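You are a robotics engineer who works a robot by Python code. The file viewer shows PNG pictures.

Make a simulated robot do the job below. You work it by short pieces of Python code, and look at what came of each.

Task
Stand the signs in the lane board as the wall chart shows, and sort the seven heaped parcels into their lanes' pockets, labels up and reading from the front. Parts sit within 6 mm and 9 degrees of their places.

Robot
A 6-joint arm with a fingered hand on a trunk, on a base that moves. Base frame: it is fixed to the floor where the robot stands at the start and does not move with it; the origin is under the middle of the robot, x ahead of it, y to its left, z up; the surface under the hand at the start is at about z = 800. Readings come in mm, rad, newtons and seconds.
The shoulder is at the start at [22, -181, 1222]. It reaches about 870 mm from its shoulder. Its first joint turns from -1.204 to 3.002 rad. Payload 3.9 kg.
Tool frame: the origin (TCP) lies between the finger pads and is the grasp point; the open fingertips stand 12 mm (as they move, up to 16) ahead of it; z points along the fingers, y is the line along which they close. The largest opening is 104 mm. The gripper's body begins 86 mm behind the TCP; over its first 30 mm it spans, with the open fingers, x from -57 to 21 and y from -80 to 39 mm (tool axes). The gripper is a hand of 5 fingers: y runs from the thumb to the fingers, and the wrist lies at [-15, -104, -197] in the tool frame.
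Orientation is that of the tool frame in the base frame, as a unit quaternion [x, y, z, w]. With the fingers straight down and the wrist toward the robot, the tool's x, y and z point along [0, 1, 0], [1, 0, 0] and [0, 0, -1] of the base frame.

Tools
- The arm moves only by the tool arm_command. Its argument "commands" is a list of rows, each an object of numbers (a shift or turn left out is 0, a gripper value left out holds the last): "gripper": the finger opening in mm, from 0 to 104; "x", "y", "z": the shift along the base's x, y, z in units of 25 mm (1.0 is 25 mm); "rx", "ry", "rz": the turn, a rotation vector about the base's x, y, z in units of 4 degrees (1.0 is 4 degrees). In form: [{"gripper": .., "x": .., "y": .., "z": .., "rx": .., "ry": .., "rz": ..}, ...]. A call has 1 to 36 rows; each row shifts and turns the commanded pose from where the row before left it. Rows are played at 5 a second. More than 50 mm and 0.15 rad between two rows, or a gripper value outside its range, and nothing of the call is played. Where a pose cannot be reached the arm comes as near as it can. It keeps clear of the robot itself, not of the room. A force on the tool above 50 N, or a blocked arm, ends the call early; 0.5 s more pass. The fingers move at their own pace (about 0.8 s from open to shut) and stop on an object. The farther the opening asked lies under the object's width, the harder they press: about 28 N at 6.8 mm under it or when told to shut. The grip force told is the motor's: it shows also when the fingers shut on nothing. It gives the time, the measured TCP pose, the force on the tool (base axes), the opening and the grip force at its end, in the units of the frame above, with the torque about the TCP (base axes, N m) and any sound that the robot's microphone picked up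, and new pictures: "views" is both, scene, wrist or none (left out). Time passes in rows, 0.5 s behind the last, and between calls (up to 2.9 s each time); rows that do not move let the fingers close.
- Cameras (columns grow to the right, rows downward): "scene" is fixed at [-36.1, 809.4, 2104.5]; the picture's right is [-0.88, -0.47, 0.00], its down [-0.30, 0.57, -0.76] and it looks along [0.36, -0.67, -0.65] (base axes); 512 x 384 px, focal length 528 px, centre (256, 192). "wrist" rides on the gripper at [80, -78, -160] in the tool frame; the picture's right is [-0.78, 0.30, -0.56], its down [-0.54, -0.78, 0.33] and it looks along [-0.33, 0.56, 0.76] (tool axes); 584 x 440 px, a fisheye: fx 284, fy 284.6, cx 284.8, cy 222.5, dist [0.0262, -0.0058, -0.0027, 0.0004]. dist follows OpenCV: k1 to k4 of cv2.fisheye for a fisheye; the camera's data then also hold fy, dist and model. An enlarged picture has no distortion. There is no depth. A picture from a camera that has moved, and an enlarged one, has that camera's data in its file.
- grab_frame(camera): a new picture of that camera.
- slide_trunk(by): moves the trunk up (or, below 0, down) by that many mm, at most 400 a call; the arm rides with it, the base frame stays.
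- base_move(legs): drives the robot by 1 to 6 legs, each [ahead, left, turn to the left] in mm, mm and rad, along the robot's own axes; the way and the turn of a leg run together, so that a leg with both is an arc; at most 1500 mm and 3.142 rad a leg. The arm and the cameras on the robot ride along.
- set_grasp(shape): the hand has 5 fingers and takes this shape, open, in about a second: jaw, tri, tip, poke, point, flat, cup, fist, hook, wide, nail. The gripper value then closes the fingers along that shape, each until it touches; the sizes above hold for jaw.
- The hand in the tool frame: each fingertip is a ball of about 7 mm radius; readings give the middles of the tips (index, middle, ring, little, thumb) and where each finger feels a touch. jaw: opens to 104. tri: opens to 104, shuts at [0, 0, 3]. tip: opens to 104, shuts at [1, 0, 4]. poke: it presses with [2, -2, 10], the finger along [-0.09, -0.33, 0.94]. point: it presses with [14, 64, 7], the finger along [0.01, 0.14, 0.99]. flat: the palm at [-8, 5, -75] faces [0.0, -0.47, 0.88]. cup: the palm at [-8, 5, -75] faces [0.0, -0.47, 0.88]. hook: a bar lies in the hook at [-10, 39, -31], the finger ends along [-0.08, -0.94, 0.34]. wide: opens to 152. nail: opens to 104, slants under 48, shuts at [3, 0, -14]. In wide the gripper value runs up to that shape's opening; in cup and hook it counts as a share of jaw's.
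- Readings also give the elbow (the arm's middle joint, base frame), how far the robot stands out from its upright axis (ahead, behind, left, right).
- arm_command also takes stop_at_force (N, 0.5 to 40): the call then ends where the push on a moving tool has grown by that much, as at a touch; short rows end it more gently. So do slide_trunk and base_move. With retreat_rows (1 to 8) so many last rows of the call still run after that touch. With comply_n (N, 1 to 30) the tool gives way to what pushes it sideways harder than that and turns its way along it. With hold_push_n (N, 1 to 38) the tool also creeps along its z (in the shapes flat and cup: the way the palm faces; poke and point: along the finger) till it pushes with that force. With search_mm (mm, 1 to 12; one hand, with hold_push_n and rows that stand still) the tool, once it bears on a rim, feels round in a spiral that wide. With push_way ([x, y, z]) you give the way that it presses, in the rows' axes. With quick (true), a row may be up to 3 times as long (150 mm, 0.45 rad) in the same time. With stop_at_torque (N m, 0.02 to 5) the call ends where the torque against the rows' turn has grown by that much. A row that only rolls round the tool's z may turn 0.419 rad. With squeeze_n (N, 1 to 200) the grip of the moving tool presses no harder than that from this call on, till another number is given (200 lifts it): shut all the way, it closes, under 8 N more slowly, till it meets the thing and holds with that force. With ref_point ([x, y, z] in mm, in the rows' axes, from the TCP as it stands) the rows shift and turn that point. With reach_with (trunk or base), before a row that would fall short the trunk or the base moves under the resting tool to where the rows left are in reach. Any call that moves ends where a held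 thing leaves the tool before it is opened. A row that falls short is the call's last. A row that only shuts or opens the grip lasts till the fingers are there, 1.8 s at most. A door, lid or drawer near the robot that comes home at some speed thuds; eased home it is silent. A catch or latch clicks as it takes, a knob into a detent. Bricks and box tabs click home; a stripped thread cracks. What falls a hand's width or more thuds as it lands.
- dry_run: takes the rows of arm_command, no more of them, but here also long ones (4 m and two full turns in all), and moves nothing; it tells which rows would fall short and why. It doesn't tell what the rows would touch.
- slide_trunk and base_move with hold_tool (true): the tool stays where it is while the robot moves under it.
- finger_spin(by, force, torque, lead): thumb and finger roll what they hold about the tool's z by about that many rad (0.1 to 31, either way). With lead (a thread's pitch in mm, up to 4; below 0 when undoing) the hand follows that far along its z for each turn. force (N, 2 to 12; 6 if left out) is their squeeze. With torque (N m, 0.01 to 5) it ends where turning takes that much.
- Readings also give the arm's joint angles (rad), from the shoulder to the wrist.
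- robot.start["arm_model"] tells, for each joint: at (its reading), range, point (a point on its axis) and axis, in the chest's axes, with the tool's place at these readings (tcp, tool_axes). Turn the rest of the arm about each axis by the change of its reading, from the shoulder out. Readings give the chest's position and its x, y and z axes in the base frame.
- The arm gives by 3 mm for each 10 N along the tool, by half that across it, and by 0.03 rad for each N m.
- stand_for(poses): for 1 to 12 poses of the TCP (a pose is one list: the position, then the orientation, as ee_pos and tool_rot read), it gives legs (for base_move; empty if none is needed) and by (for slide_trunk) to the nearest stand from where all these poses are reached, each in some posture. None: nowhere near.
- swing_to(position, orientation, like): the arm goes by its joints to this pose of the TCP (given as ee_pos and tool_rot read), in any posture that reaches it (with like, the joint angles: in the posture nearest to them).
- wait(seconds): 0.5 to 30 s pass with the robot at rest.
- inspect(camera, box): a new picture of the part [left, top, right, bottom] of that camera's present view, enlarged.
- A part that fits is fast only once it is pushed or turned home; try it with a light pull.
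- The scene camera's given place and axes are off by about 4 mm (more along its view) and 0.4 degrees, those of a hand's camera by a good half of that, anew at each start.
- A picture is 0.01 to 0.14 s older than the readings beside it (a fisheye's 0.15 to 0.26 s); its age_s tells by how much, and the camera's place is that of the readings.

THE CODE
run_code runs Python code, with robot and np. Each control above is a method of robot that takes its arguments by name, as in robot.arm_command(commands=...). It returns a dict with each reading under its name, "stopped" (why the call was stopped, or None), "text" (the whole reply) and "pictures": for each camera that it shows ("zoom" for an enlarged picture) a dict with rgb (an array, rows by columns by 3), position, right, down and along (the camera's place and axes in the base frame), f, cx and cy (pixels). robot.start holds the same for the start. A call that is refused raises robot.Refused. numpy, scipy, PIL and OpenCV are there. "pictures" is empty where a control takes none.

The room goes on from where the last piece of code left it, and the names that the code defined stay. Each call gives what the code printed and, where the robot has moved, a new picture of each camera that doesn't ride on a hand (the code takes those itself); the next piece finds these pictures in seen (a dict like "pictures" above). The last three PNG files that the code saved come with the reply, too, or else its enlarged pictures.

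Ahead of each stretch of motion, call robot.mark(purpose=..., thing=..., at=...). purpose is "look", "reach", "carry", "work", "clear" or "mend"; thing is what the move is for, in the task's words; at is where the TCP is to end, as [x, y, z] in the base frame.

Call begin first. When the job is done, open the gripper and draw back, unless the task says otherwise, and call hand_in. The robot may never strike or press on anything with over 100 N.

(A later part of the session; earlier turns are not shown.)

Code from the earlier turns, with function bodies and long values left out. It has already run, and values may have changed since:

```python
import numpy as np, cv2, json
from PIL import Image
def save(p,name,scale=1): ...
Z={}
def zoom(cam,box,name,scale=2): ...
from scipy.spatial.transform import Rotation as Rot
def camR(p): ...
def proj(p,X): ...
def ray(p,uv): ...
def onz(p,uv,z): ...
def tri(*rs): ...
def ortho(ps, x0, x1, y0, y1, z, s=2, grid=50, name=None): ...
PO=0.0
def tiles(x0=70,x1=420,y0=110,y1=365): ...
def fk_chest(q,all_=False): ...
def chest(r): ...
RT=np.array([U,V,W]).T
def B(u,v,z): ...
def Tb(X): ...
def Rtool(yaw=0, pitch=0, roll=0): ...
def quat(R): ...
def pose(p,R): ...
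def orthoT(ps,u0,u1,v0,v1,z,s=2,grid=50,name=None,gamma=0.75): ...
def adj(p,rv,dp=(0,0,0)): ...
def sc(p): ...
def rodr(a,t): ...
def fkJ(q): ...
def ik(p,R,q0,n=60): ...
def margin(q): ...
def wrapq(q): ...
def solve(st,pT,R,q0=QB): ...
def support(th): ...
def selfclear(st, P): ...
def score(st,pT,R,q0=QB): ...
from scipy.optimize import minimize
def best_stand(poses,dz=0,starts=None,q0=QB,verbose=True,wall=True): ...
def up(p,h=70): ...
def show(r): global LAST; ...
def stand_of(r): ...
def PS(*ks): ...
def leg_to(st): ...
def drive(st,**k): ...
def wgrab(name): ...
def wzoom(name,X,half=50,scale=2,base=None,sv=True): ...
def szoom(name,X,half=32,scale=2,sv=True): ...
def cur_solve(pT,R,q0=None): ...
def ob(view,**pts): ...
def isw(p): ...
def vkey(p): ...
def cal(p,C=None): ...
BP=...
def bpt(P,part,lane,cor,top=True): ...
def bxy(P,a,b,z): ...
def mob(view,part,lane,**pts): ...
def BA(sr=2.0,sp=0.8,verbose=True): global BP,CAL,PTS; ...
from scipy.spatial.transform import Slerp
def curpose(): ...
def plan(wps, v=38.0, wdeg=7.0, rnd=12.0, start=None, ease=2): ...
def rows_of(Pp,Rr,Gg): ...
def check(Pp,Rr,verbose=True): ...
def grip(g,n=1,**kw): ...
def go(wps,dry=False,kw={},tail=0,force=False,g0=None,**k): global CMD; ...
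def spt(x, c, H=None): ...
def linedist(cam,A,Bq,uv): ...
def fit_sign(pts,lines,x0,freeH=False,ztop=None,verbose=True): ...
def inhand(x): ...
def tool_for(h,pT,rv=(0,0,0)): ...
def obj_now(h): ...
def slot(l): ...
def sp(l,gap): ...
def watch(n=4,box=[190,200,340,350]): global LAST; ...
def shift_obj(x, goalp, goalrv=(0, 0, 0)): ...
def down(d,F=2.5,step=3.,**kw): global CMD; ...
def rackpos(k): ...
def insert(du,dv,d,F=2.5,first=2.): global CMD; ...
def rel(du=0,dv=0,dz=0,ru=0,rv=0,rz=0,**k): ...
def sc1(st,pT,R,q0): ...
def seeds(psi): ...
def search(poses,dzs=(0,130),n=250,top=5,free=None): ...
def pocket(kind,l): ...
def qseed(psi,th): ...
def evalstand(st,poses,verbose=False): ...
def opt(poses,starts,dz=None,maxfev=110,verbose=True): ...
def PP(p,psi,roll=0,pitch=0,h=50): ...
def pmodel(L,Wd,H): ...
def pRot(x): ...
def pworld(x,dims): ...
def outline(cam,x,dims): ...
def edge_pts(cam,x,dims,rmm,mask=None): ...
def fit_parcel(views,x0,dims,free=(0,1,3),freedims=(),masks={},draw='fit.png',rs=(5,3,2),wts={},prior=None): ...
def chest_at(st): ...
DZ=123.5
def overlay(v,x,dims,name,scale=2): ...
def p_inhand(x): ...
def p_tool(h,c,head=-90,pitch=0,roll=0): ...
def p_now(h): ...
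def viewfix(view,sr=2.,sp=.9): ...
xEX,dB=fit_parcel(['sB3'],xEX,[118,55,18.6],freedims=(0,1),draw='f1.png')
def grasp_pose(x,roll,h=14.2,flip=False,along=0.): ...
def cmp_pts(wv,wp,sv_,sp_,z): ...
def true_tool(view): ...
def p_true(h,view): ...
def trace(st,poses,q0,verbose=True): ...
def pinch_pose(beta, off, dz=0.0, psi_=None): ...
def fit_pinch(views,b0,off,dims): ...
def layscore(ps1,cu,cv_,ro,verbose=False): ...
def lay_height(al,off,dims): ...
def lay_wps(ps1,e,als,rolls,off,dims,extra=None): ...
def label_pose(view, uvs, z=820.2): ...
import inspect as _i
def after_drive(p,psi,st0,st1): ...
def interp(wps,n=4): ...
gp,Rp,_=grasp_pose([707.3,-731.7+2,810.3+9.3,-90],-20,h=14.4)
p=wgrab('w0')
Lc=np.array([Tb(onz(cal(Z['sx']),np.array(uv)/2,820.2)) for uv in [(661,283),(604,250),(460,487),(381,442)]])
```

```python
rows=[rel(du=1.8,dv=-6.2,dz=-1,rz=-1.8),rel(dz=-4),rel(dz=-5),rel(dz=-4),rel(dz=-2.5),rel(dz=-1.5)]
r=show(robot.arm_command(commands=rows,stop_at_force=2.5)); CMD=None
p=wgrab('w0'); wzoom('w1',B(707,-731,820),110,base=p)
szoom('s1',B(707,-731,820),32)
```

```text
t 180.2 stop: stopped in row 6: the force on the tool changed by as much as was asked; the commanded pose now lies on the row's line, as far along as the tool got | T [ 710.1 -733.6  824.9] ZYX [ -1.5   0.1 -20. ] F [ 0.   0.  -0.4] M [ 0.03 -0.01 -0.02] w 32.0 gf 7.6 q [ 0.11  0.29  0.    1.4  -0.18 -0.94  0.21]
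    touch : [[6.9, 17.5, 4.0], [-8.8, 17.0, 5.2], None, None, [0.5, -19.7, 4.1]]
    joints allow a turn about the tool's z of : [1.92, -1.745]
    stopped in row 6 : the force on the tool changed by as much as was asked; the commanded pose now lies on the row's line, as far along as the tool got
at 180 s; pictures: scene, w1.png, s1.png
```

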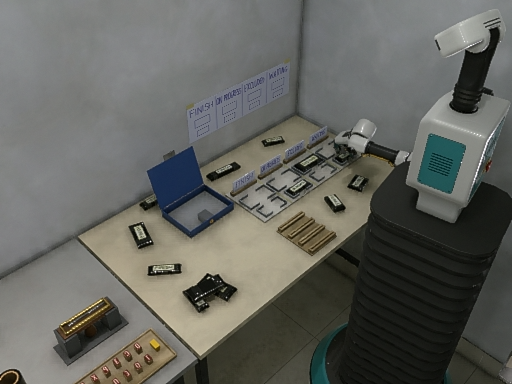

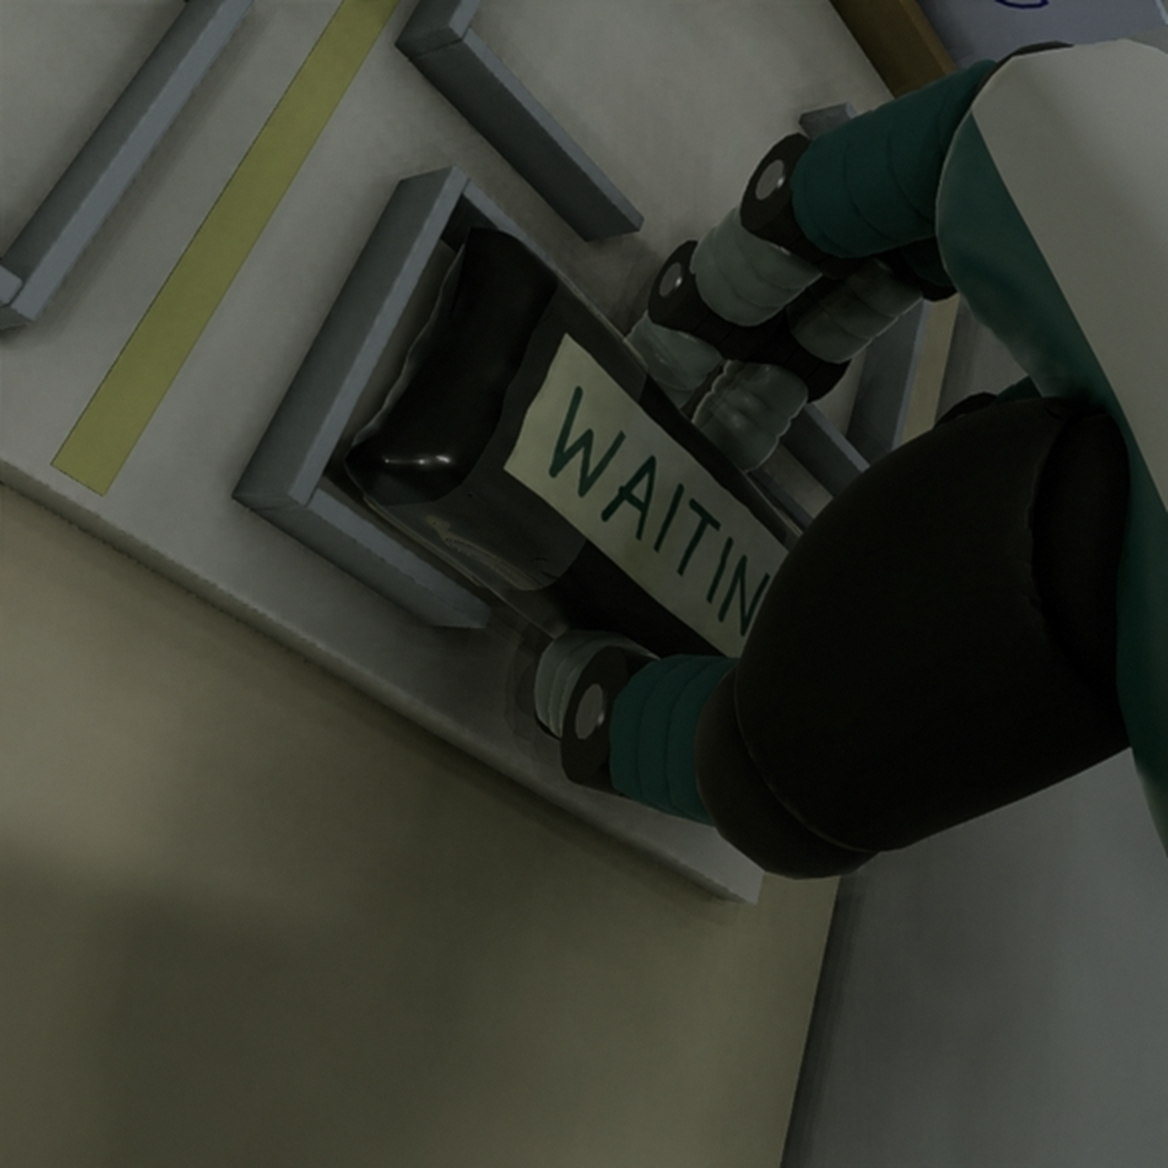

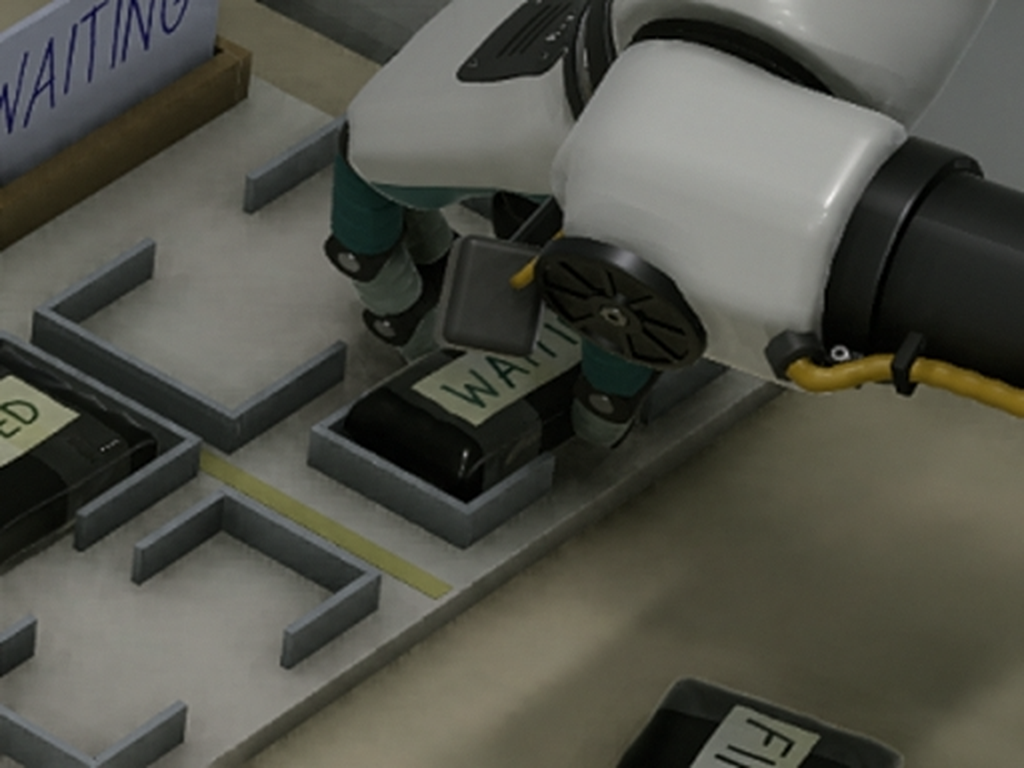

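```python
szoom('hA',B(570,135,820),36,scale=2)
q=robot.inspect(camera='scene',box=[180,55,300,145])['pictures']['zoom']; save(q,'chart.png',2)
o=orthoT([cal(Z['hA'])],470,670,20,250,820,s=4,grid=20,name='oA.png',gamma=0.5)
```

```text
at 180 s; pictures: hA.png, chart.png, oA.png
```

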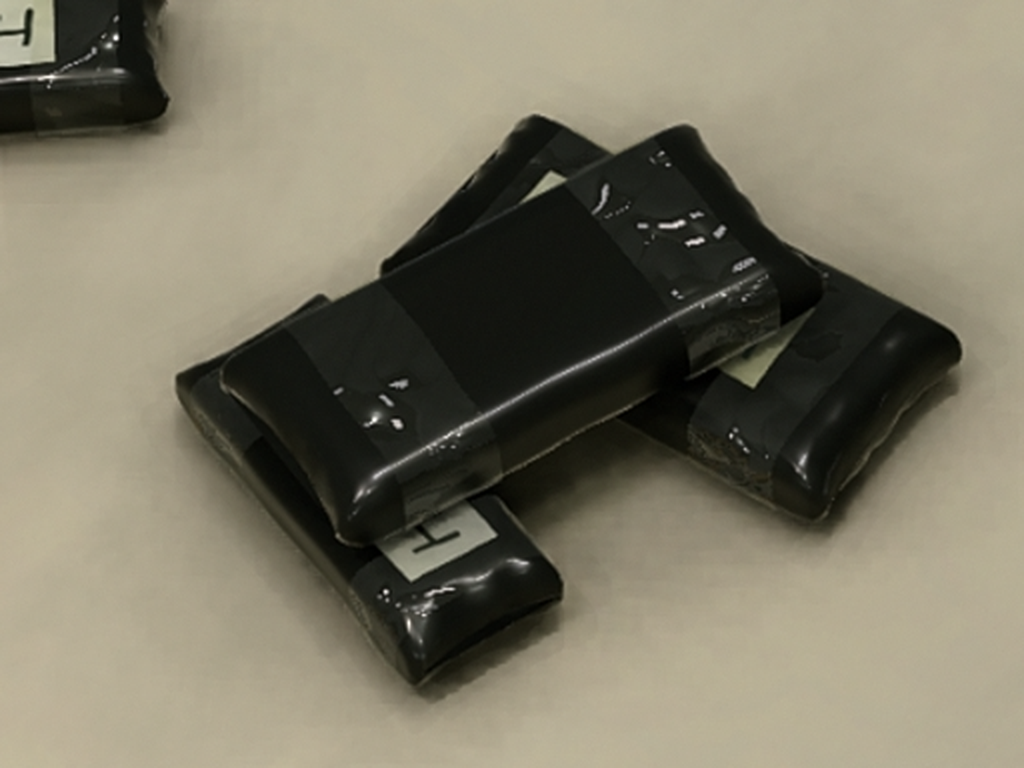

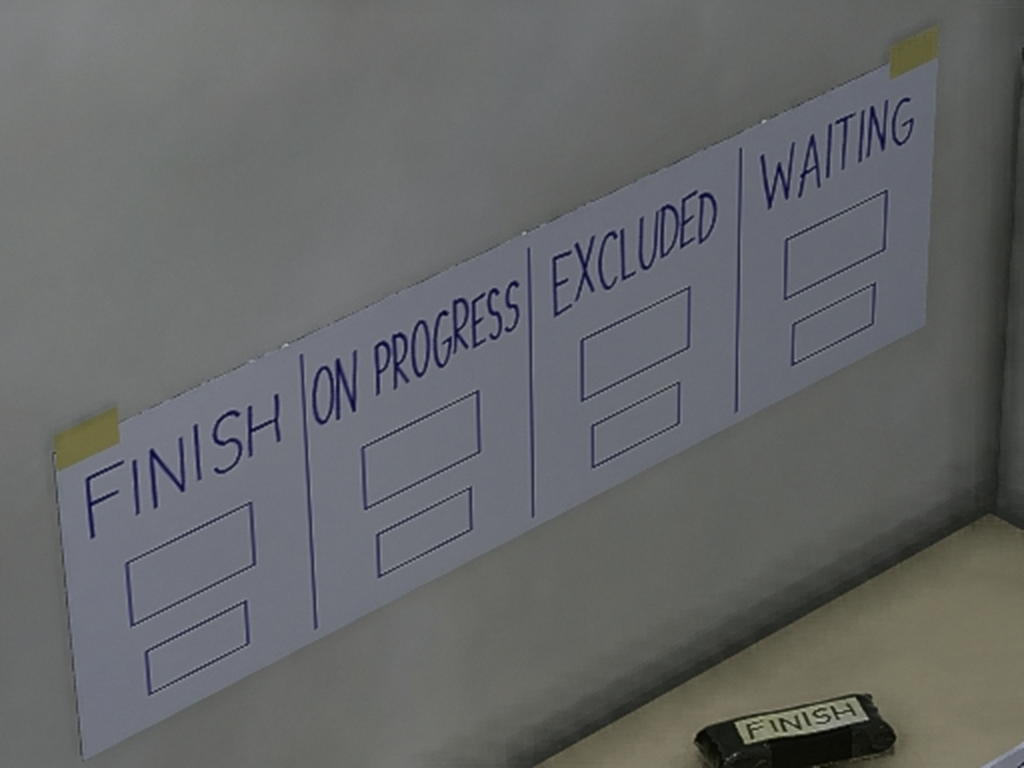

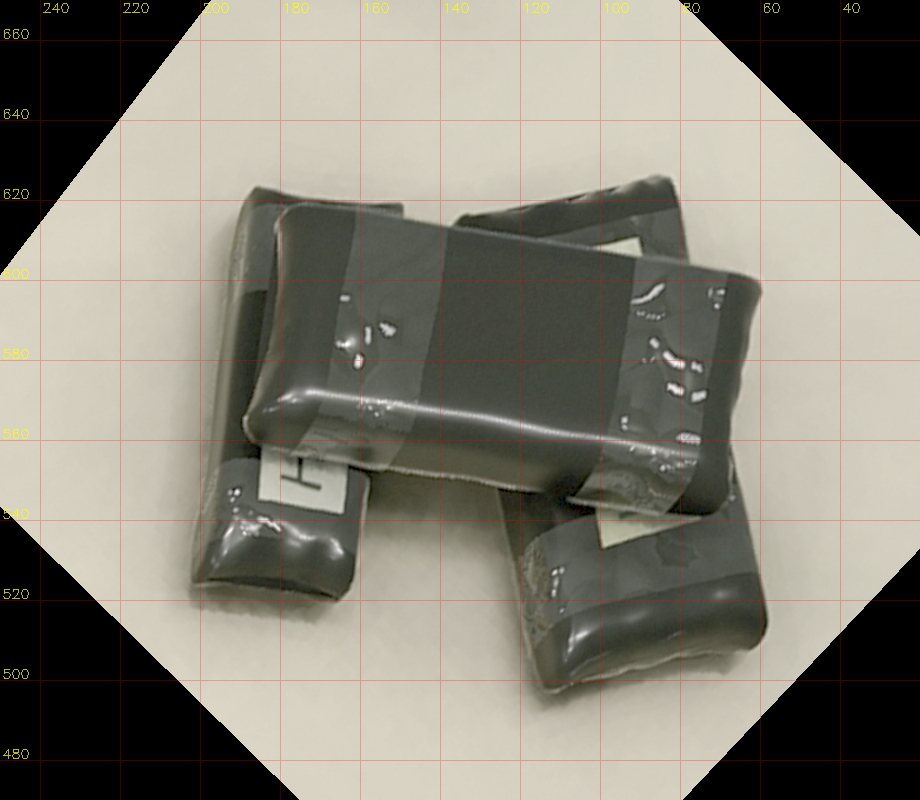

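```python
szoom('b3',B(782,-587,825),24,sv=False)
o1=orthoT([cal(Z['b3'])],730,835,-665,-510,829,s=5,grid=10,gamma=0.5)
szoom('L1',B(922,130,815),26,sv=False)
def orthoR(p,c,head,z,L=80,W=50,s=5,gamma=.5):
    h=np.radians(head); d=np.array([np.cos(h),np.sin(h)]); n=np.array([-np.sin(h),np.cos(h)])
    a=(np.arange(int(2*L*s))+.5)/s-L; b=W-(np.arange(int(2*W*s))+.5)/s
    Bm,Am=np.meshgrid(b,a,indexing='ij'); X=np.zeros(Am.shape+(3,)); X[...,:2]=np.array(c)[:2]+Am[...,None]*d+Bm[...,None]*n; X[...,2]=z
    uv=proj(p,X@RT.T).astype(np.float32); r=cv2.remap(np.asarray(p['rgb']).astype(np.uint8),uv[...,0]-PO,uv[...,1]-PO,cv2.INTER_CUBIC)
    r=np.ascontiguousarray((255*(r/255.)**gamma).astype(np.uint8))
    for x in range(-L+10,L,10):
        cv2.line(r,(int((x+L)*s),0),(int((x+L)*s),14),(255,0,0),1); cv2.putText(r,str(x),(int((x+L)*s)-8,26),0,.35,(255,255,0),1)
    for y in range(-W+10,W,10):
        cv2.line(r,(0,int((W-y)*s)),(14,int((W-y)*s)),(255,0,0),1); cv2.putText(r,str(y),(16,int((W-y)*s)+4),0,.35,(255,255,0),1)
    return r
xe,de=fit_parcel(['b3'],[782.3,-586.8,819.6,-90,0,0],dB,draw=None)
xl,dl=fit_parcel(['L1'],[922,130,810.6,-17.6,0,0],dB,freedims=(0,1),draw=None)
ims=[orthoR(cal(Z['b3']),xe,xe[3],829),orthoR(cal(Z['hA']),(578,128),-98,838.7),orthoR(cal(Z['L1']),xl,xl[3],820),orthoR(cal(Z['hA']),(560,98),11,820)]
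Image.fromarray(np.vstack([np.hstack(ims[:2]),np.hstack(ims[2:])])).save('cmp.png')
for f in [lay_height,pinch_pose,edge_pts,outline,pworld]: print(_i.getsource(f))
```

```text
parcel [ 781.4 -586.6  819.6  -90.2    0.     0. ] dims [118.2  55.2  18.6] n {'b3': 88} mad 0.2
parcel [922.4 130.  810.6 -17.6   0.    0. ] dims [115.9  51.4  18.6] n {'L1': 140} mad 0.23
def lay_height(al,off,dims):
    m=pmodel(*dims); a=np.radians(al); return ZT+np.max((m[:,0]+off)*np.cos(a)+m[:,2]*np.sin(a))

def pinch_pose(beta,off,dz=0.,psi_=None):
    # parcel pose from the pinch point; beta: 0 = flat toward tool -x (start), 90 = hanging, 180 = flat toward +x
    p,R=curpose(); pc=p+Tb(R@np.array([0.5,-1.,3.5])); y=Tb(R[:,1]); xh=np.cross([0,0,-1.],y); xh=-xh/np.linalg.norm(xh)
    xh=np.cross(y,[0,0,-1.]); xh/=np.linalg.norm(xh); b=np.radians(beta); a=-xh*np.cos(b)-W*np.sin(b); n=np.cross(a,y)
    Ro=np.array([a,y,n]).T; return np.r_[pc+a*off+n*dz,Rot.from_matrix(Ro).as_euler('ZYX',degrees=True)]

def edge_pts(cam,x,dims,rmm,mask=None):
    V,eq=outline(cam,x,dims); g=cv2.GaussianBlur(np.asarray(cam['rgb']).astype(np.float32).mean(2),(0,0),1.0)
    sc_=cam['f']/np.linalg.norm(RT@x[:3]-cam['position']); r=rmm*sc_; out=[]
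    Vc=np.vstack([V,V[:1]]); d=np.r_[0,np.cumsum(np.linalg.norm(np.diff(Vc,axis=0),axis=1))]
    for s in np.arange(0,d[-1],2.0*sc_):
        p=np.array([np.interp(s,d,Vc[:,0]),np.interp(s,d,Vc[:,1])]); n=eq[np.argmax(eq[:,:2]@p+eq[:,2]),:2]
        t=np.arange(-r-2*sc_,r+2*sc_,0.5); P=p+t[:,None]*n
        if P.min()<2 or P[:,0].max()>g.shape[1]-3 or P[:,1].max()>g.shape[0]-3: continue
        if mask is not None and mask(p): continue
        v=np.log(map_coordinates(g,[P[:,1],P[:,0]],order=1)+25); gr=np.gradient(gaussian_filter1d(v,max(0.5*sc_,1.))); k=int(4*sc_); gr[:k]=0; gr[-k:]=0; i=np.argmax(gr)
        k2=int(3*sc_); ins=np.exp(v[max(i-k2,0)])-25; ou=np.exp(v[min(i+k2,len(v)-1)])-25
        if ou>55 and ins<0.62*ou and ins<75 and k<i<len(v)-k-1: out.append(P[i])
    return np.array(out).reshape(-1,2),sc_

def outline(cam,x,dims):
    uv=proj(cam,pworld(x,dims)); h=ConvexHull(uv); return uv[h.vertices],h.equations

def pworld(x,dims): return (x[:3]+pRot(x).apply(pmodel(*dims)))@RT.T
at 180 s; pictures: cmp.png
```

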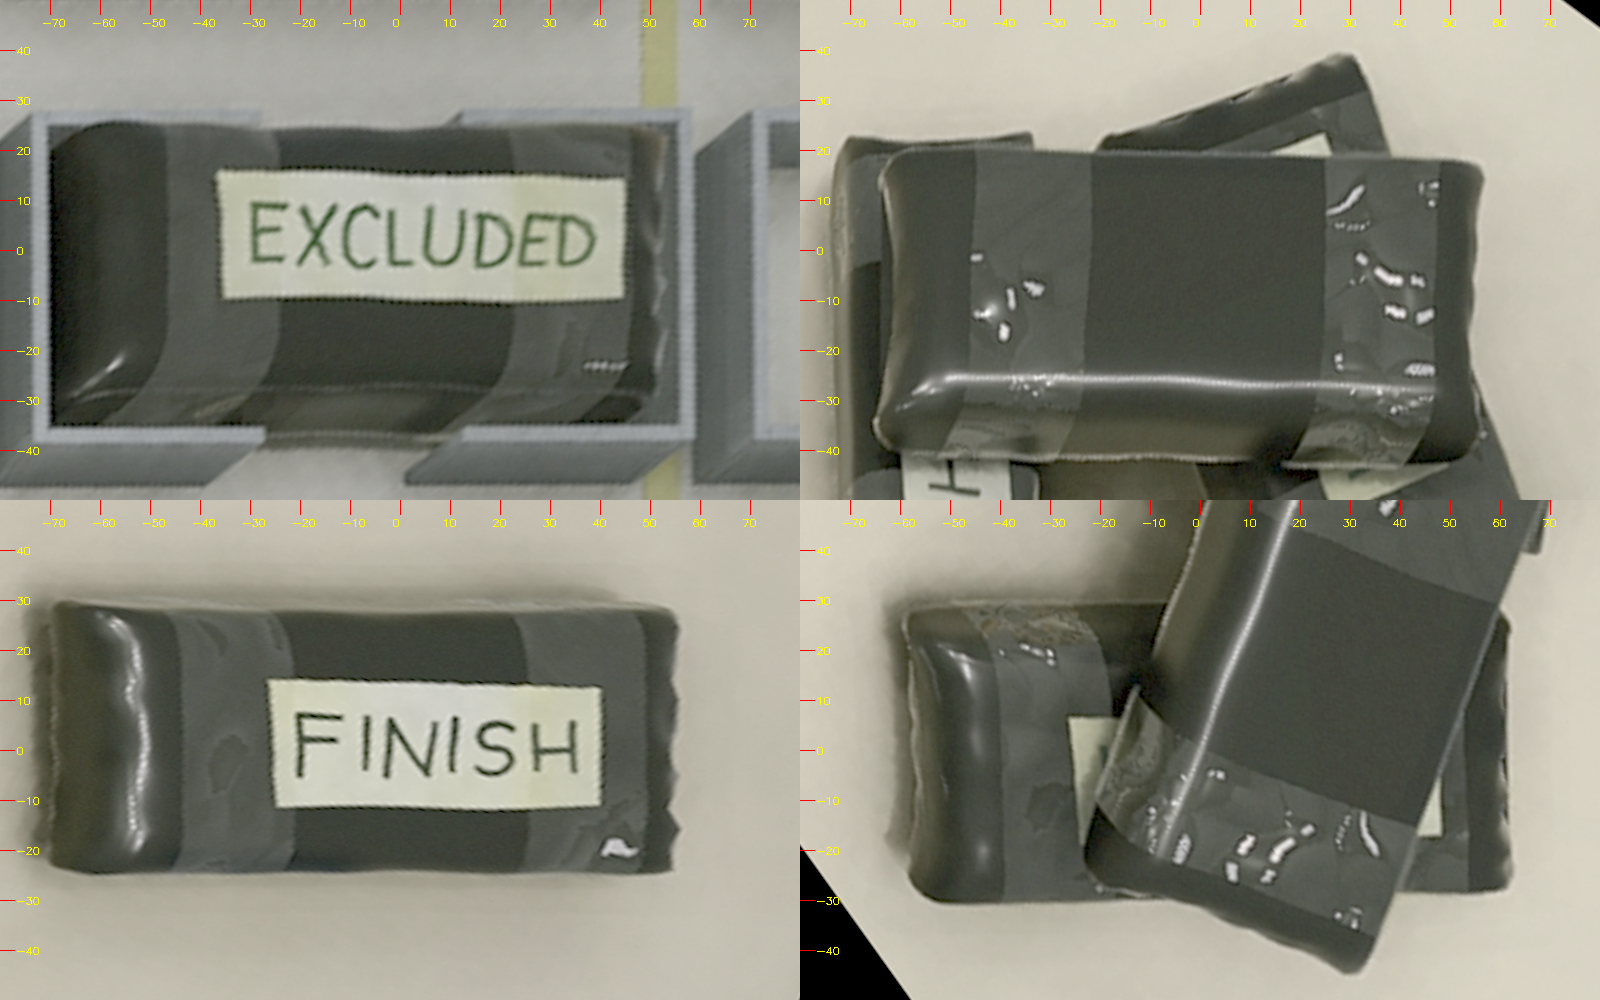

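```python
def polymask(P):
    P=np.array(P,np.float32)/2
    return lambda p: cv2.pointPolygonTest(P,(float(p[0]),float(p[1])),False)>=0
xT,_=fit_parcel(['hA'],[576,129,829.2,-98,0,0],dB,draw='fit.png',rs=(3,2,2))
im=np.ascontiguousarray((255*(np.asarray(Z['hA']['rgb'])/255.)**.5).astype(np.uint8)); im=cv2.resize(im,None,fx=2,fy=2,interpolation=cv2.INTER_CUBIC)
dS=[98,38.5,18.6]
xBb,_=fit_parcel(['hA'],[565,96,810.6,11,0,0],dB,draw=None,rs=(4,3,2),masks={'hA':polymask([(360,260),(600,130),(720,100),(830,260),(830,310),(600,440),(340,560),(200,380)])})
xSf,_=fit_parcel(['hA'],[574,176,810.6,176,0,0],dS,draw=None,rs=(4,3,2),masks={'hA':polymask([(335,280),(600,130),(720,100),(830,260),(830,310),(500,500),(340,550),(220,380)])})
for x,d,c in [(xT,dB,(255,0,0)),(xBb,dB,(0,255,0)),(xSf,dS,(0,0,255))]:
    V,_=outline(cal(Z['hA']),x,d); cv2.polylines(im,[(V*32).astype(np.int32)],True,c,1,cv2.LINE_AA,4)
Image.fromarray(im).save('fit2.png')
```

```text
parcel [572.5 131.1 829.2 -99.8   0.    0. ] dims [118.2  55.2  18.6] n {'hA': 67} mad 0.39
parcel [565.6  94.7 810.6  12.3   0.    0. ] dims [118.2  55.2  18.6] n {'hA': 72} mad 0.21
parcel [574.1 172.5 810.6 172.7   0.    0. ] dims [98.  38.5 18.6] n {'hA': 57} mad 0.4
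at 180 s; pictures: fit.png, fit2.png
```

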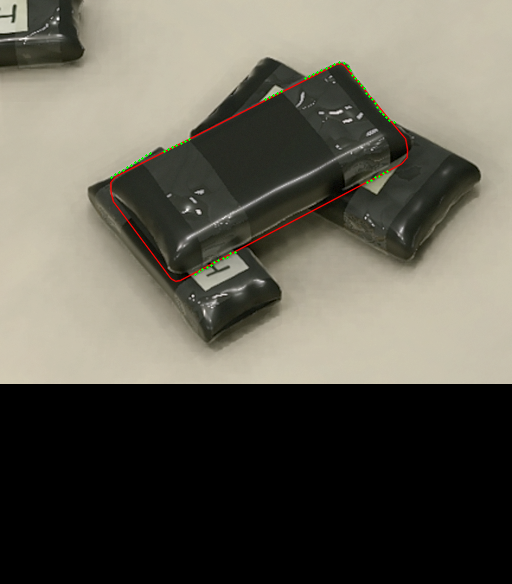

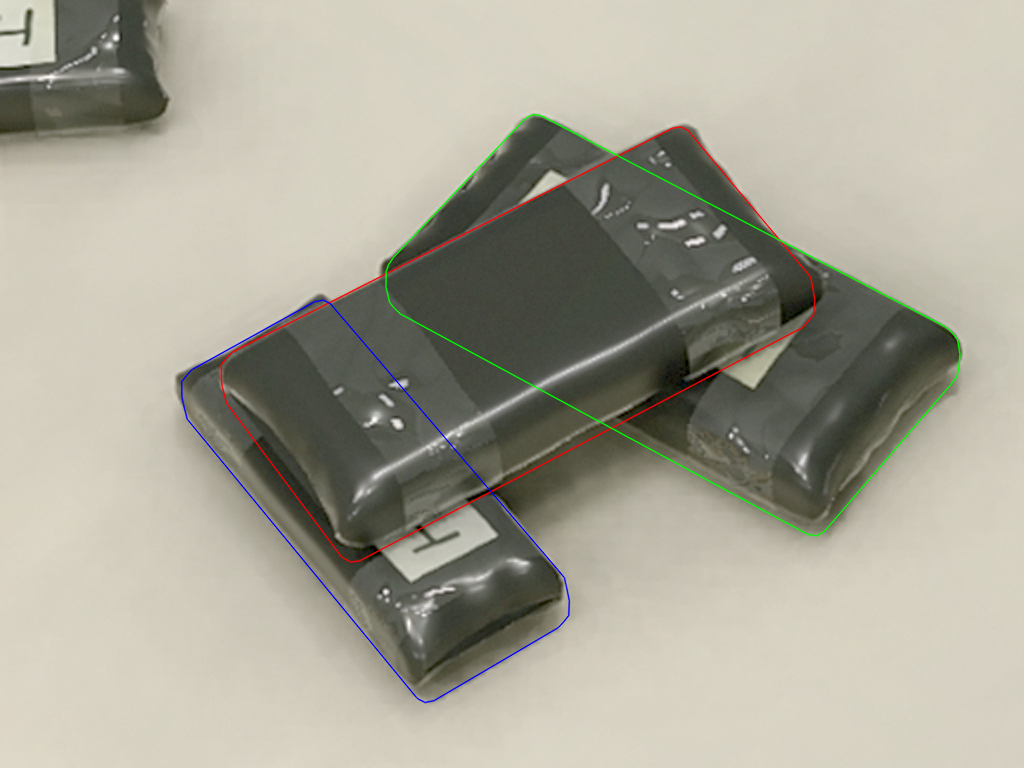

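```python
cT=np.array([574,129.7,829.3]); ax=81.
dax=np.array([np.cos(np.radians(ax)),np.sin(np.radians(ax)),0])
def tcp_of(pc,R): return np.array(pc,float)-Tb(R@np.array([0.5,-1,3.5]))
def flipposes(side,ps1,e,case):
    ps0=ax-90 if side>0 else ax+90; pc=cT+side*42*dax; out=[]
    R=Rtool(ps0,0,-33); out+=[(tcp_of(pc,R),R,ps0),(up(tcp_of(pc,R),40),R,ps0)]
    R=Rtool(ps0,0,57); out+=[(tcp_of(pc-side*100*dax+[0,0,115],R),R,ps0)]
    for (p,R) in lay_wps(ps1,e,[13,50,90],[70,55,26],42,dB): out.append((p,R,ps1))
    xd=Tb(Rtool(ps1)@np.array([1,0,0.])); c=np.array([e[0],e[1],816])+42*xd
    pr=ps1 if case==2 else (ps1+180 if ps1<0 else ps1-180)
    out+=PP(c,pr,-18,h=30)
    return out
import time; t0=time.time()
for side,ps1,e,case,starts in [(1,0,(660,-60),2,[(170,0,10)]),(1,-60,(640,-40),1,[(150,0,20)]),(1,90,(700,-20),1,[(150,0,20)]),(-1,0,(660,-60),2,[(130,-100,50)])]:
    print(side,ps1,e,case); opt(flipposes(side,ps1,e,case),starts,dz=DZ)
print(time.time()-t0)
```

```text
1 0 (660, -60) 2
[  2. 197.  38.] [-0.6 -0.7  0.6  1.1  0.8  0.7  3.7  4.  24.7 36.6]
1 -60 (640, -40) 1
[ 8. 74. 49.] [ 0.5  0.3  0.8  0.5  0.3  3.9  0.4  1.1 24.1 30.5]
1 90 (700, -20) 1
[156. -49.  79.] [ 0.   0.  -0.   1.1  0.7  1.4  0.9  0.3  9.  24.4]
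-1 0 (660, -60) 2
[138. -20.  73.] [ 1.1 -1.2 -2.2  0.6 -0.8 -0.6  2.8  1.9 10.3 25.8]
26.80342149734497
at 180 s; pictures: none, as the robot has not moved
```

```python
print([ (j['range']) for j in robot.start['arm_model']['joints']] if 'joints' in robot.start['arm_model'] else robot.start['arm_model'])
for st in [(150,150,10),(100,250,10),(2,197,38),(150,300,-10)]:
    print(st); evalstand((*st,DZ),flipposes(1,0,(660,-60),2),True)
```

```text
{'at': [0.5709, 0.24923, 0.0, 2.10312, -2.86705, 1.96384, -3.00336], 'range': [[-1.15192, 2.96706], [-0.40143, 2.56563], [0.0, 0.0], [0.03491, 2.51327], [-2.86234, 2.86234], [-2.00713, 2.00713], [-3.00197, 3.00197]], 'point': [[38.4, -108.8, 1.3], [38.4, -178.5, 1.4], [90.5, -203.2, -79.4], [237.2, -260.7, -251.9], [307.8, -254.8, -179.3], [395.5, -167.5, -3.3], [430.6, -167.2, -45.6]], 'axis': [[-0.0001, -1.0, 0.0023], [-0.8408, -0.0011, -0.5414], [0.0, 0.0, 0.0], [-0.1337, -0.9686, 0.2096], [0.4581, 0.1272, 0.8798], [-0.1096, 0.9902, -0.086], [0.6394, 0.004, -0.7688]], 'slides': [False, False, False, False, False, False, False], 'tcp': [509.2, -151.6, -195.3], 'tool_axes': [[-0.0038, 1.0, 0.0021], [0.9988, 0.0037, 0.048], [0.048, 0.0022, -0.9988]]}
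(150, 150, 10)
    [582. 172. 833.] -9.0 s -3.5 [ 0.11 -0.59  0.    1.05 -1.52 -1.13  0.79] e 0 sv 77 clr 0 elb [ 221.  167. 1078.]
    [582. 172. 873.] -9.0 s -3.5 [ 0.08 -0.66  0.    1.19 -1.53 -1.15  0.66] e 0 sv 82 clr 0 elb [ 209.  182. 1089.]
    [565.  69. 946.] -9.0 s 2.7 [-0.37  0.26  0.    2.15  0.74 -0.74  0.65] e 0 sv 69 clr 98 elb [ 123. -124. 1038.]
    [661.  33. 901.] 0 s 1.9 [ 0.02  0.46  0.    1.49  1.68 -0.78  0.01] e 0 sv 52 clr 168 elb [ 255. -164. 1052.]
    [661. -32. 873.] 0 s 1.9 [ 0.    0.55  0.    1.5   1.49 -0.78  0.04] e 0 sv 54 clr 193 elb [ 254. -190. 1066.]
    [661. -62. 814.] 0 s 2.8 [ 0.01  0.38  0.    1.52  0.73 -0.84  0.17] e 0 sv 72 clr 143 elb [ 248. -141. 1041.]
    [660. -18. 816.] 0 s -3.5 [ 0.1  -0.12  0.    1.42 -0.56 -0.96  0.24] e 0 sv 79 clr 0 elb [ 248.   23. 1024.]
    [660. -18. 846.] 0 s -3.5 [ 0.1  -0.13  0.    1.53 -0.54 -1.05  0.18] e 0 sv 85 clr 0 elb [ 248.   26. 1024.]
(100, 250, 10)
    [582. 172. 833.] -9.0 s -3.5 [ 0.17 -0.39  0.    1.16 -1.24 -1.09  0.6 ] e 0 sv 80 clr 0 elb [ 200.  213. 1051.]
    [582. 172. 873.] -9.0 s -3.5 [ 0.16 -0.44  0.    1.3  -1.23 -1.14  0.47] e 0 sv 86 clr 0 elb [ 194.  225. 1056.]
    [565.  69. 946.] -9.0 s 1.4 [-0.32  0.69  0.    1.96  1.16 -0.51  0.63] e 0 sv 43 clr 226 elb [ 129. -143. 1097.]
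    [661.  33. 901.] 0 s 1.5 [ 0.29  0.59  0.    1.    1.94 -1.01 -0.26] e 0 sv 46 clr 208 elb [ 281.  -89. 1094.]
    [661. -32. 873.] 0 s 1.4 [ 0.32  0.65  0.    0.95  1.75 -1.   -0.31] e 0 sv 42 clr 223 elb [ 287. -104. 1108.]
    [661. -62. 814.] 0 s 2.0 [ 0.24  0.55  0.    1.13  1.08 -0.83 -0.14] e 0 sv 55 clr 194 elb [ 267.  -79. 1081.]
    [660. -18. 816.] 0 s 1.0 [ 0.21  0.13  0.    1.28 -0.29 -0.91  0.19] e 0 sv 82 clr 68 elb [ 248.   48. 1034.]
    [660. -18. 846.] 0 s 1.2 [ 0.21  0.14  0.    1.39 -0.26 -1.01  0.16] e 0 sv 89 clr 70 elb [ 247.   44. 1034.]
(2, 197, 38)
    [582. 172. 833.] -9.0 s -0.7 [ 0.3   0.03  0.    1.09 -0.82 -1.35  0.78] e 0 sv 89 clr 42 elb [ 228.  133. 1041.]
    [582. 172. 873.] -9.0 s -0.7 [ 0.29  0.03  0.    1.24 -0.81 -1.45  0.68] e 0 sv 98 clr 42 elb [ 227.  132. 1040.]
    [565.  69. 946.] -9.0 s 0.6 [-0.85  1.37  0.    1.52 -1.94 -0.41 -1.77] e 0 sv 27 clr 338 elb [ 297. -212. 1282.]
    [661.  33. 901.] 0 s 1.0 [ 0.03  0.92  0.    0.76  2.63 -0.87 -0.54] e 0 sv 36 clr 285 elb [ 313. -124. 1150.]
    [661. -32. 873.] 0 s 0.8 [-0.    0.98  0.    0.73  2.45 -0.82 -0.55] e 0 sv 31 clr 298 elb [ 315. -136. 1164.]
    [661. -62. 814.] 0 s 0.7 [-0.15  0.92  0.    1.08  1.51 -0.45  0.05] e 0 sv 28 clr 285 elb [ 285. -146. 1146.]
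    [660. -18. 816.] 0 s 3.7 [ 0.04  0.56  0.    1.23 -0.09 -0.94  0.67] e 0 sv 89 clr 196 elb [ 262.  -51. 1069.]
    [660. -18. 846.] 0 s 4.0 [ 0.    0.61  0.    1.36 -0.03 -1.03  0.67] e 0 sv 95 clr 210 elb [ 263.  -69. 1077.]
(150, 300, -10)
    [582. 172. 833.] -9.0 s -3.5 [ 0.02 -0.59  0.    1.19 -1.45 -0.83  0.44] e 0 sv 65 clr 0 elb [ 196.  295. 1073.]
    [582. 172. 873.] -9.0 s -3.5 [-0.01 -0.66  0.    1.33 -1.42 -0.85  0.29] e 0 sv 67 clr 0 elb [ 193.  316. 1087.]
    [565.  69. 946.] -9.0 s 2.8 [-0.03  0.41  0.    1.85  1.24 -0.99  0.29] e 0 sv 72 clr 151 elb [ 128.  -12. 1043.]
    [661.  33. 901.] 0 s 0.4 [ 0.64  0.33  0.    0.65  1.62 -1.28 -0.4 ] e 0 sv 23 clr 168 elb [ 320.  -21. 1115.]
    [661. -32. 873.] 0 s -1.3 [ 0.95  0.36  0.    0.1   1.43 -1.24 -0.77] e 5 sv 24 clr 223 elb [ 375.  -42. 1194.]
    [661. -62. 814.] 0 s 1.5 [ 0.56  0.29  0.    0.83  0.95 -1.01 -0.47] e 0 sv 45 clr 149 elb [ 306.   -6. 1096.]
    [660. -18. 816.] 0 s -2.8 [ 0.32 -0.09  0.    1.18 -0.31 -0.82 -0.15] e 0 sv 74 clr 10 elb [ 265.  128. 1044.]
    [660. -18. 846.] 0 s -3.0 [ 0.31 -0.1   0.    1.29 -0.29 -0.93 -0.19] e 0 sv 82 clr 7 elb [ 264.  130. 1044.]
at 180 s; pictures: none, as the robot has not moved
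```

```python
def pinchposes(side,r0=-33,lift=115,shift=80):
    ps0=ax-90 if side>0 else ax+90; pc=cT+side*42*dax; out=[]
    R=Rtool(ps0,0,r0); out+=[(tcp_of(pc,R),R,ps0),(up(tcp_of(pc,R),40),R,ps0)]
    R=Rtool(ps0,0,r0+45); out+=[(tcp_of(pc-side*25*dax+[0,0,85],R),R,ps0)]
    R=Rtool(ps0,0,r0+90); out+=[(tcp_of(pc-side*shift*dax+[0,0,lift],R),R,ps0)]
    return out
for side,r0,starts in [(1,-33,[(50,200,40),(100,300,20),(80,100,55)]),(1,-25,[(50,200,40),(100,250,20),(80,100,55)]),(-1,-33,[(130,-100,50),(150,-100,80)])]:
    print(side,r0)
    for s0 in starts:
        x,s=opt(pinchposes(side,r0,shift=60),[s0],dz=DZ)
```

```text
1 -33
[ -4. 124.  51.] [ 1.3  1.5  2.7  1.2 25.7 33. ]
[ -5. 436.  19.] [ 2.   2.2  3.4  1.9 26.5 48.6]
[ 45. -14.  69.] [ 2.5  1.8  2.4  1.3 21.2 26.1]
1 -25
[-16. -95.  79.] [ 2.1  2.8  2.   2.  30.4 22. ]
[-28. 382.  22.] [ 2.2  2.5  3.2  2.  29.  45.9]
[  21. -131.   83.] [ 2.3  2.3  2.2  2.2 26.3 20.3]
-1 -33
[137. -34.  65.] [ 2.5  1.5 -0.5 -2.   9.1 25.1]
[162. -82.  72.] [ 2.   1.   0.3 -2.   6.9 22.7]
at 180 s; pictures: none, as the robot has not moved
```

```python
def layposes(ps1,c,case,r1=70):
    xd=Tb(Rtool(ps1)@np.array([1,0,0.])); e=np.array(c[:2])-42*xd[:2]; out=[]
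    for (p,R) in lay_wps(ps1,e,[10,50,90],[r1,52,26],42,dB): out.append((p,R,ps1))
    pr=ps1 if case==2 else ps1+180
    out+=PP(np.array([c[0],c[1],816.]),pr,-18,h=30)[:1]
    return out
res={}
for st in [(45,-14,69),(30,-100,80),(80,-100,80),(90,-180,85),(100,-30,75)]:
    s0=evalstand((*st,DZ),pinchposes(1,-28,shift=60)); print(st,np.round(s0,1))
    for case,pss in [(2,(-20,10,40,70,100)),(1,(-60,-40,-20,0,20))]:
        best=[]
        for ps1 in pss:
            for c in [(540,-40),(540,-120),(620,-40),(620,-120),(700,-20),(700,-110)]:
                ss=evalstand((*st,DZ),layposes(ps1,c,case)); best.append((round(min(ss),1),ps1,c,np.round(ss,1)))
        best.sort(key=lambda t:-t[0]); print('  case',case,best[:3])
```

```text
(45, -14, 69) [2.4 2.  2.4 1.7]
  case 2 [(np.float64(1.1), -20, (700, -20), array([1.5, 1.1, 1.2, 3. ])), (np.float64(0.8), 10, (700, -110), array([1.4, 1.2, 0.8, 2. ])), (np.float64(-0.2), -20, (620, -40), array([ 1.9, -0.2,  0.1,  2.9]))]
  case 1 [(np.float64(1.3), -40, (620, -40), array([2.7, 1.3, 1.7, 1.3])), (np.float64(0.6), -40, (700, -20), array([2.2, 1.3, 2.3, 0.6])), (np.float64(0.4), 20, (620, -40), array([1.8, 0.5, 0.5, 0.4]))]
(30, -100, 80) [2.5 1.9 2.1 1.9]
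  case 2 [(np.float64(0.5), -20, (700, -20), array([1.7, 0.8, 0.5, 2.6])), (np.float64(0.5), 10, (700, -110), array([1.5, 0.7, 0.5, 1.7])), (np.float64(0.2), 10, (700, -20), array([1.4, 1.2, 0.2, 2.8]))]
  case 1 [(np.float64(0.4), -40, (700, -20), array([2.5, 1.5, 1.3, 0.4])), (np.float64(0.3), -40, (620, -40), array([3.1, 1.1, 1. , 0.3])), (np.float64(0.1), -20, (540, -40), array([1.8, 0.1, 0.9, 0.5]))]
(80, -100, 80) [2.1 1.2 2.5 0.2]
  case 2 [(np.float64(0.4), -20, (700, -20), array([2.1, 0.4, 0.5, 2.7])), (np.float64(0.3), -20, (540, -40), array([1.7, 0.3, 1. , 1.6])), (np.float64(0.1), 10, (700, -20), array([1.7, 0.1, 0.4, 2.7]))]
  case 1 [(np.float64(1.0), -40, (700, -20), array([2.9, 1. , 1.3, 1.3])), (np.float64(0.4), -20, (700, -20), array([2.1, 0.4, 0.5, 0.9])), (np.float64(0.0), -20, (620, -40), array([1.8, 0. , 0.8, 1.1]))]
(90, -180, 85) [ 1.8  1.6  3.2 -0.5]
  case 2 [(np.float64(1.5), -20, (700, -20), array([2.2, 1.5, 1.8, 2.8])), (np.float64(1.0), -20, (620, -40), array([2.7, 1. , 2.1, 1.9])), (np.float64(0.6), 40, (700, -110), array([1.5, 1. , 1.1, 0.6]))]
  case 1 [(np.float64(1.1), -20, (700, -20), array([2.2, 1.5, 1.8, 1.1])), (np.float64(1.0), -20, (620, -40), array([2.7, 1. , 2.1, 1.2])), (np.float64(0.2), 0, (540, -40), array([1.9, 0.2, 1.1, 1.2]))]
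(100, -30, 75) [1.7 0.9 2.1 1.1]
  case 2 [(np.float64(-0.4), 10, (700, -20), array([ 1.5, -0.4, -0.2,  2.5])), (np.float64(-0.5), -20, (700, -20), array([ 1.8, -0.3, -0.5,  2.6])), (np.float64(-0.6), -20, (540, -40), array([ 0.8, -0.6,  0. ,  2.2]))]
  case 1 [(np.float64(0.9), -40, (700, -20), array([2.8, 1.2, 0.9, 1.3])), (np.float64(-0.4), 20, (700, -20), array([ 1.7,  0.4,  0.3, -0.4])), (np.float64(-0.5), -20, (700, -20), array([ 1.8, -0.3, -0.5,  1.2]))]
at 180 s; pictures: none, as the robot has not moved
```

```python
poses=pinchposes(1,-28,shift=60)+layposes(-20,(690,-20),2)+layposes(-35,(650,-30),1)
x,s=opt(poses,[(45,-14,69),(60,-80,72)],dz=DZ,maxfev=120)
evalstand((*x,DZ),poses,True)
```

```text
[ 47. -20.  67.] [ 1.8  2.1  2.7  1.6  1.5  1.4  1.8  3.2  2.2  1.4  2.4  1.4 20.7 25.8]
    [582. 172. 833.] -9.0 s 1.8 [ 0.3   0.15  0.    1.12 -0.61 -1.64  1.13] e 0 sv 91 clr 80 elb [ 313.   19. 1045.]
    [582. 172. 873.] -9.0 s 2.1 [ 0.29  0.17  0.    1.25 -0.61 -1.75  1.05] e 0 sv 100 clr 83 elb [ 316.   14. 1045.]
    [577. 145. 918.] -9.0 s 2.7 [-0.3   0.52  0.    2.01 -0.16 -1.39  1.68] e 0 sv 70 clr 177 elb [ 347. -195. 1064.]
    [572. 108. 946.] -9.0 s 1.6 [-0.87  0.88  0.    1.82 -1.11 -0.68 -2.82] e 0 sv 47 clr 218 elb [ 399. -308. 1190.]
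    [711.  33. 902.] -20 s 1.5 [-0.7   0.92  0.    1.25 -1.53 -0.61 -2.06] e 0 sv 45 clr 288 elb [ 420. -278. 1175.]
    [686. -33. 873.] -20 s 1.4 [-0.98  1.04  0.    1.4  -1.17 -0.6  -2.38] e 0 sv 44 clr 323 elb [ 433. -302. 1229.]
    [676. -62. 814.] -20 s 1.8 [-0.86  0.91  0.    1.51 -0.38 -0.61  2.74] e 0 sv 50 clr 289 elb [ 407. -303. 1192.]
    [690. -20. 816.] -20 s 3.2 [-0.13  0.65  0.    1.35 -0.01 -1.47  1.43] e 0 sv 80 clr 221 elb [ 401. -160. 1083.]
    [684.  16. 902.] -35 s 2.2 [-0.71  0.75  0.    1.45 -1.15 -0.83 -2.52] e 0 sv 60 clr 247 elb [ 375. -290. 1145.]
    [643. -42. 873.] -35 s 1.4 [-0.94  0.82  0.    1.65 -0.83 -0.87 -2.83] e 0 sv 64 clr 261 elb [ 378. -324. 1191.]
    [626. -67. 814.] -35 s 2.4 [-0.83  0.76  0.    1.71 -0.32 -0.96  2.71] e 0 sv 78 clr 251 elb [ 367. -312. 1164.]
    [650. -30. 816.] 145 s 1.4 [-0.42  1.14  0.    1.12  2.19 -1.09 -2.37] e 0 sv 43 clr 333 elb [ 485. -221. 1211.]
at 180 s; pictures: none, as the robot has not moved
```

```python
def ctrace(st,poses,q0,verbose=False):
    c,Rc=chest_at(st); q=np.array(q0,float); ss=[]
    for k,ps in enumerate(poses):
        pT,R=ps[0],ps[1]
        q,e=ik(Rc.T@(B(*pT)-c),Rc.T@R,q)
        if k==0: q=wrapq(q)
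        _,_,J,P=fkJ(q); P=Tb(P@Rc.T+c); sv=np.linalg.svd(J)[1][-1]
        s=min(margin(q)/0.12,(sv-15)/20,(selfclear(st,P)-52)/15,(P[2][2]-880)/20 if P[2][0]>350 else 9,(P[2][1]+850-75)/30,(q[3]-0.3)/0.25)
        if e>1: s=min(s,0)-e/10
        if q[5]>0: s=min(s,-1)
        ss.append(s)
        if verbose: print(np.round(pT),'s',round(s,1),q,'e',round(e),'sv',round(sv),'clr',round(selfclear(st,P)),'elb',P[2].round(0),'wr',P[4].round(0))
    return ss,q
def copt(poses,psi0,starts,maxfev=90):
    def f(x):
        st=(x[0],x[1],x[2],DZ); ss=ctrace(st,poses,qseed(psi0,x[2]))[0]+[(427-20-support(x[2])-x[0])/8,(x[1]+850-284-30)/20]; f.ss=ss
        return -min(ss)-0.03*np.mean(np.minimum(ss,3))
    out=[]
    for x0 in starts:
        x0=np.array(x0,float)
        r=minimize(f,x0,method='Nelder-Mead',options=dict(initial_simplex=np.vstack([x0,x0+np.diag([35,60,12])]),maxfev=maxfev,xatol=3,fatol=.03)); f(r.x)
        print(r.x.round(0),np.round(f.ss,1)); out.append((min(f.ss),r.x))
    return max(out,key=lambda t:t[0])[1]
def rollpath(r0=-28,r1=62,ps0=-9,ps2=-9,shift=60,lift=115):
    pc=cT+42*dax; out=[]
    for t in np.linspace(0,1,6):
        R=Rtool(ps0+(ps2-ps0)*t,0,r0+(r1-r0)*t); a=np.radians(90*t)
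        out.append((tcp_of(pc-shift*(1-np.cos(a))*dax+[0,0,lift*np.sin(a)],R),R))
    return out
for ps2 in (-9,20):
    print(ps2); copt(rollpath(ps2=ps2),-9,[(45,-14,69),(0,150,45),(0,400,20)])
```

```text
-9
[ 161. -214.   87.] [ 1.8  1.8  1.9  2.5  2.9  1.8  9.5 16.1]
[-60. 137.  34.] [ 1.   1.   2.   4.   2.9  1.  32.3 33.7]
[-29. 412.  16.] [ 1.7  3.7  4.1  2.9  1.7  1.7 29.7 47.4]
20
[  40. -105.   62.] [ 0.5  0.5  1.2  3.9  3.   0.5 20.9 21.6]
[-60. 183.  34.] [ 1.8  1.9  4.2  3.2  1.8  1.8 32.4 35.9]
[ 22. 367.  25.] [ 1.3  4.1  3.2  1.3  1.5  1.3 22.5 45.1]
at 180 s; pictures: none, as the robot has not moved
```

```python
SA=(161,-214,87,DZ)
ss,qh=ctrace(SA,rollpath(),qseed(-9,87),True)
def between(a,b,n):
    sl=Slerp([0,1],Rot.from_matrix([a[1],b[1]])); return [(a[0]*(1-t)+b[0]*t,sl(t).as_matrix()) for t in np.linspace(0,1,n+1)[1:]]
def laypath(start,ps1,c,case,r1=70):
    xd=Tb(Rtool(ps1)@np.array([1,0,0.])); e=np.array(c[:2])-42*xd[:2]
    L=lay_wps(ps1,e,[10,30,50,70,90],[r1,62,52,40,26],42,dB); out=between(start,(up(L[0][0],25),L[0][1]),3)+L
    pr=ps1 if case==2 else ps1+180; pg=np.array([c[0],c[1],816.])
    if case==1: out+=[(up(pg,45),Rtool(ps1+180*t,0,26-44*t)) for t in (.2,.4,.6,.8,1)]
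    else: out+=[(up(pg,30),Rtool(ps1,0,5))]
    out.append((pg,Rtool(pr,0,-18))); return out
h0=rollpath()[-1]
for case,pss in [(2,(-30,-10,10,30,60,90)),(1,(-50,-30,-10,10,30))]:
    best=[]
    for ps1 in pss:
        for c in [(540,-40),(540,-120),(620,-40),(620,-120),(700,-20),(700,-110),(720,60)]:
            ss,_=ctrace(SA,[h0]+laypath(h0,ps1,c,case),qh); best.append((round(min(ss),1),ps1,c,np.round(ss,1)))
    best.sort(key=lambda t:-t[0]); print('  case',case)
    for b in best[:5]: print(b)
```

```text
[582. 172. 833.] s 1.8 [ 0.55  0.13  0.    0.75 -0.54 -1.76  1.44] e 0 sv 60 clr 108 elb [ 395.  -17. 1084.] wr [ 491.  267. 1014.]
[581. 168. 868.] s 1.8 [ 0.29  0.16  0.    1.32 -0.5  -1.79  1.49] e 0 sv 103 clr 80 elb [ 400.  -93. 1043.] wr [ 481.  204. 1065.]
[580. 159. 900.] s 2.0 [ 0.07  0.19  0.    1.69 -0.47 -1.69  1.64] e 0 sv 100 clr 83 elb [ 407. -161. 1026.] wr [ 470.  133. 1093.]
[577. 145. 925.] s 2.7 [-0.15  0.22  0.    1.93 -0.49 -1.48  1.86] e 0 sv 90 clr 92 elb [ 413. -234. 1024.] wr [ 459.   62. 1096.]
[575. 127. 941.] s 3.0 [-0.38  0.24  0.    2.01 -0.64 -1.17  2.21] e 0 sv 83 clr 97 elb [ 417. -306. 1038.] wr [ 448.   -2. 1072.]
[572. 108. 946.] s 1.7 [-0.55  0.28  0.    1.91 -1.   -0.88  2.8 ] e 0 sv 62 clr 111 elb [ 426. -357. 1061.] wr [ 440.  -54. 1025.]
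Traceback (most recent call last):
  File "code132", line 17, in <module>
    ss,_=ctrace(SA,[h0]+laypath(h0,ps1,c,case),qh); best.append((round(min(ss),1),ps1,c,np.round(ss,1)))
                        ~~~~~~~^^^^^^^^^^^^^^^
  File "code132", line 7, in laypath
    L=lay_wps(ps1,e,[10,30,50,70,90],[r1,62,52,40,26],42,dB); out=between(start,(up(L[0][0],25),L[0][1]),3)+L
                                                                  ~~~~~~~^^^^^^^^^^^^^^^^^^^^^^^^^^^^^^^^^^
  File "code132", line 4, in between
    sl=Slerp([0,1],Rot.from_matrix([a[1],b[1]])); return [(a[0]*(1-t)+b[0]*t,sl(t).as_matrix()) for t in np.linspace(0,1,n+1)[1:]]
                                                                      ~~~~^~
TypeError: can't multiply sequence by non-int of type 'numpy.float64'
at 180 s; pictures: none, as the robot has not moved
```

```python
def between(a,b,n):
    sl=Slerp([0,1],Rot.from_matrix([a[1],b[1]])); return [(np.array(a[0],float)*(1-t)+np.array(b[0],float)*t,sl(t).as_matrix()) for t in np.linspace(0,1,n+1)[1:]]
def laysearch(SA,h0,qh,cases=[(2,(-30,-10,10,30,60,90)),(1,(-50,-30,-10,10,30))],cs=[(540,-40),(540,-120),(620,-40),(620,-120),(700,-20),(700,-110),(720,60)],n=3):
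    for case,pss in cases:
        best=[]
        for ps1 in pss:
            for c in cs:
                ss,_=ctrace(SA,[h0]+laypath(h0,ps1,c,case),qh); best.append((float(round(min(ss),1)),ps1,c,np.round(ss,1)))
        best.sort(key=lambda t:-t[0]); print('  case',case)
        for b in best[:n]: print(b)
laysearch(SA,h0,qh)
```

```text
case 2
(-2.7, -30, (720, 60), array([ 1.7,  0.1, -1.2, -2.2, -2.7, -1.3,  0.3,  2.2,  3.9,  2.9,  2.2]))
(-3.3, -30, (620, -40), array([ 1.7, -0.1, -1.5, -2.8, -3.3, -2.1, -0.5,  1.5,  3.7,  1.9,  0.2]))
(-3.4, -30, (540, -40), array([ 1.7,  0.3, -0.9, -2. , -2.7, -1.4, -2.6, -3.4, -3.1,  0.7, -0.4]))
  case 1
(-2.7, -30, (720, 60), array([ 1.7,  0.1, -1.2, -2.2, -2.7, -1.3,  0.3,  2.2,  3.9,  2.5,  1.1,  0.2, -0.1,  1.3,  1.9]))
(-4.3, -50, (720, 60), array([ 1.7,  0.3, -0.7, -1.7, -2.3, -0.9,  0.4,  1.8,  3.3,  3. ,  2.1,  1. ,  0.1, -1.1, -4.3]))
(-5.0, -10, (720, 60), array([ 1.7, -0.3, -2.3, -4.3, -5. , -3.3, -1.3,  1.5,  3.4,  1.4,  0.2, -0. ,  1.2,  1.5,  1.3]))
at 180 s; pictures: none, as the robot has not moved
```

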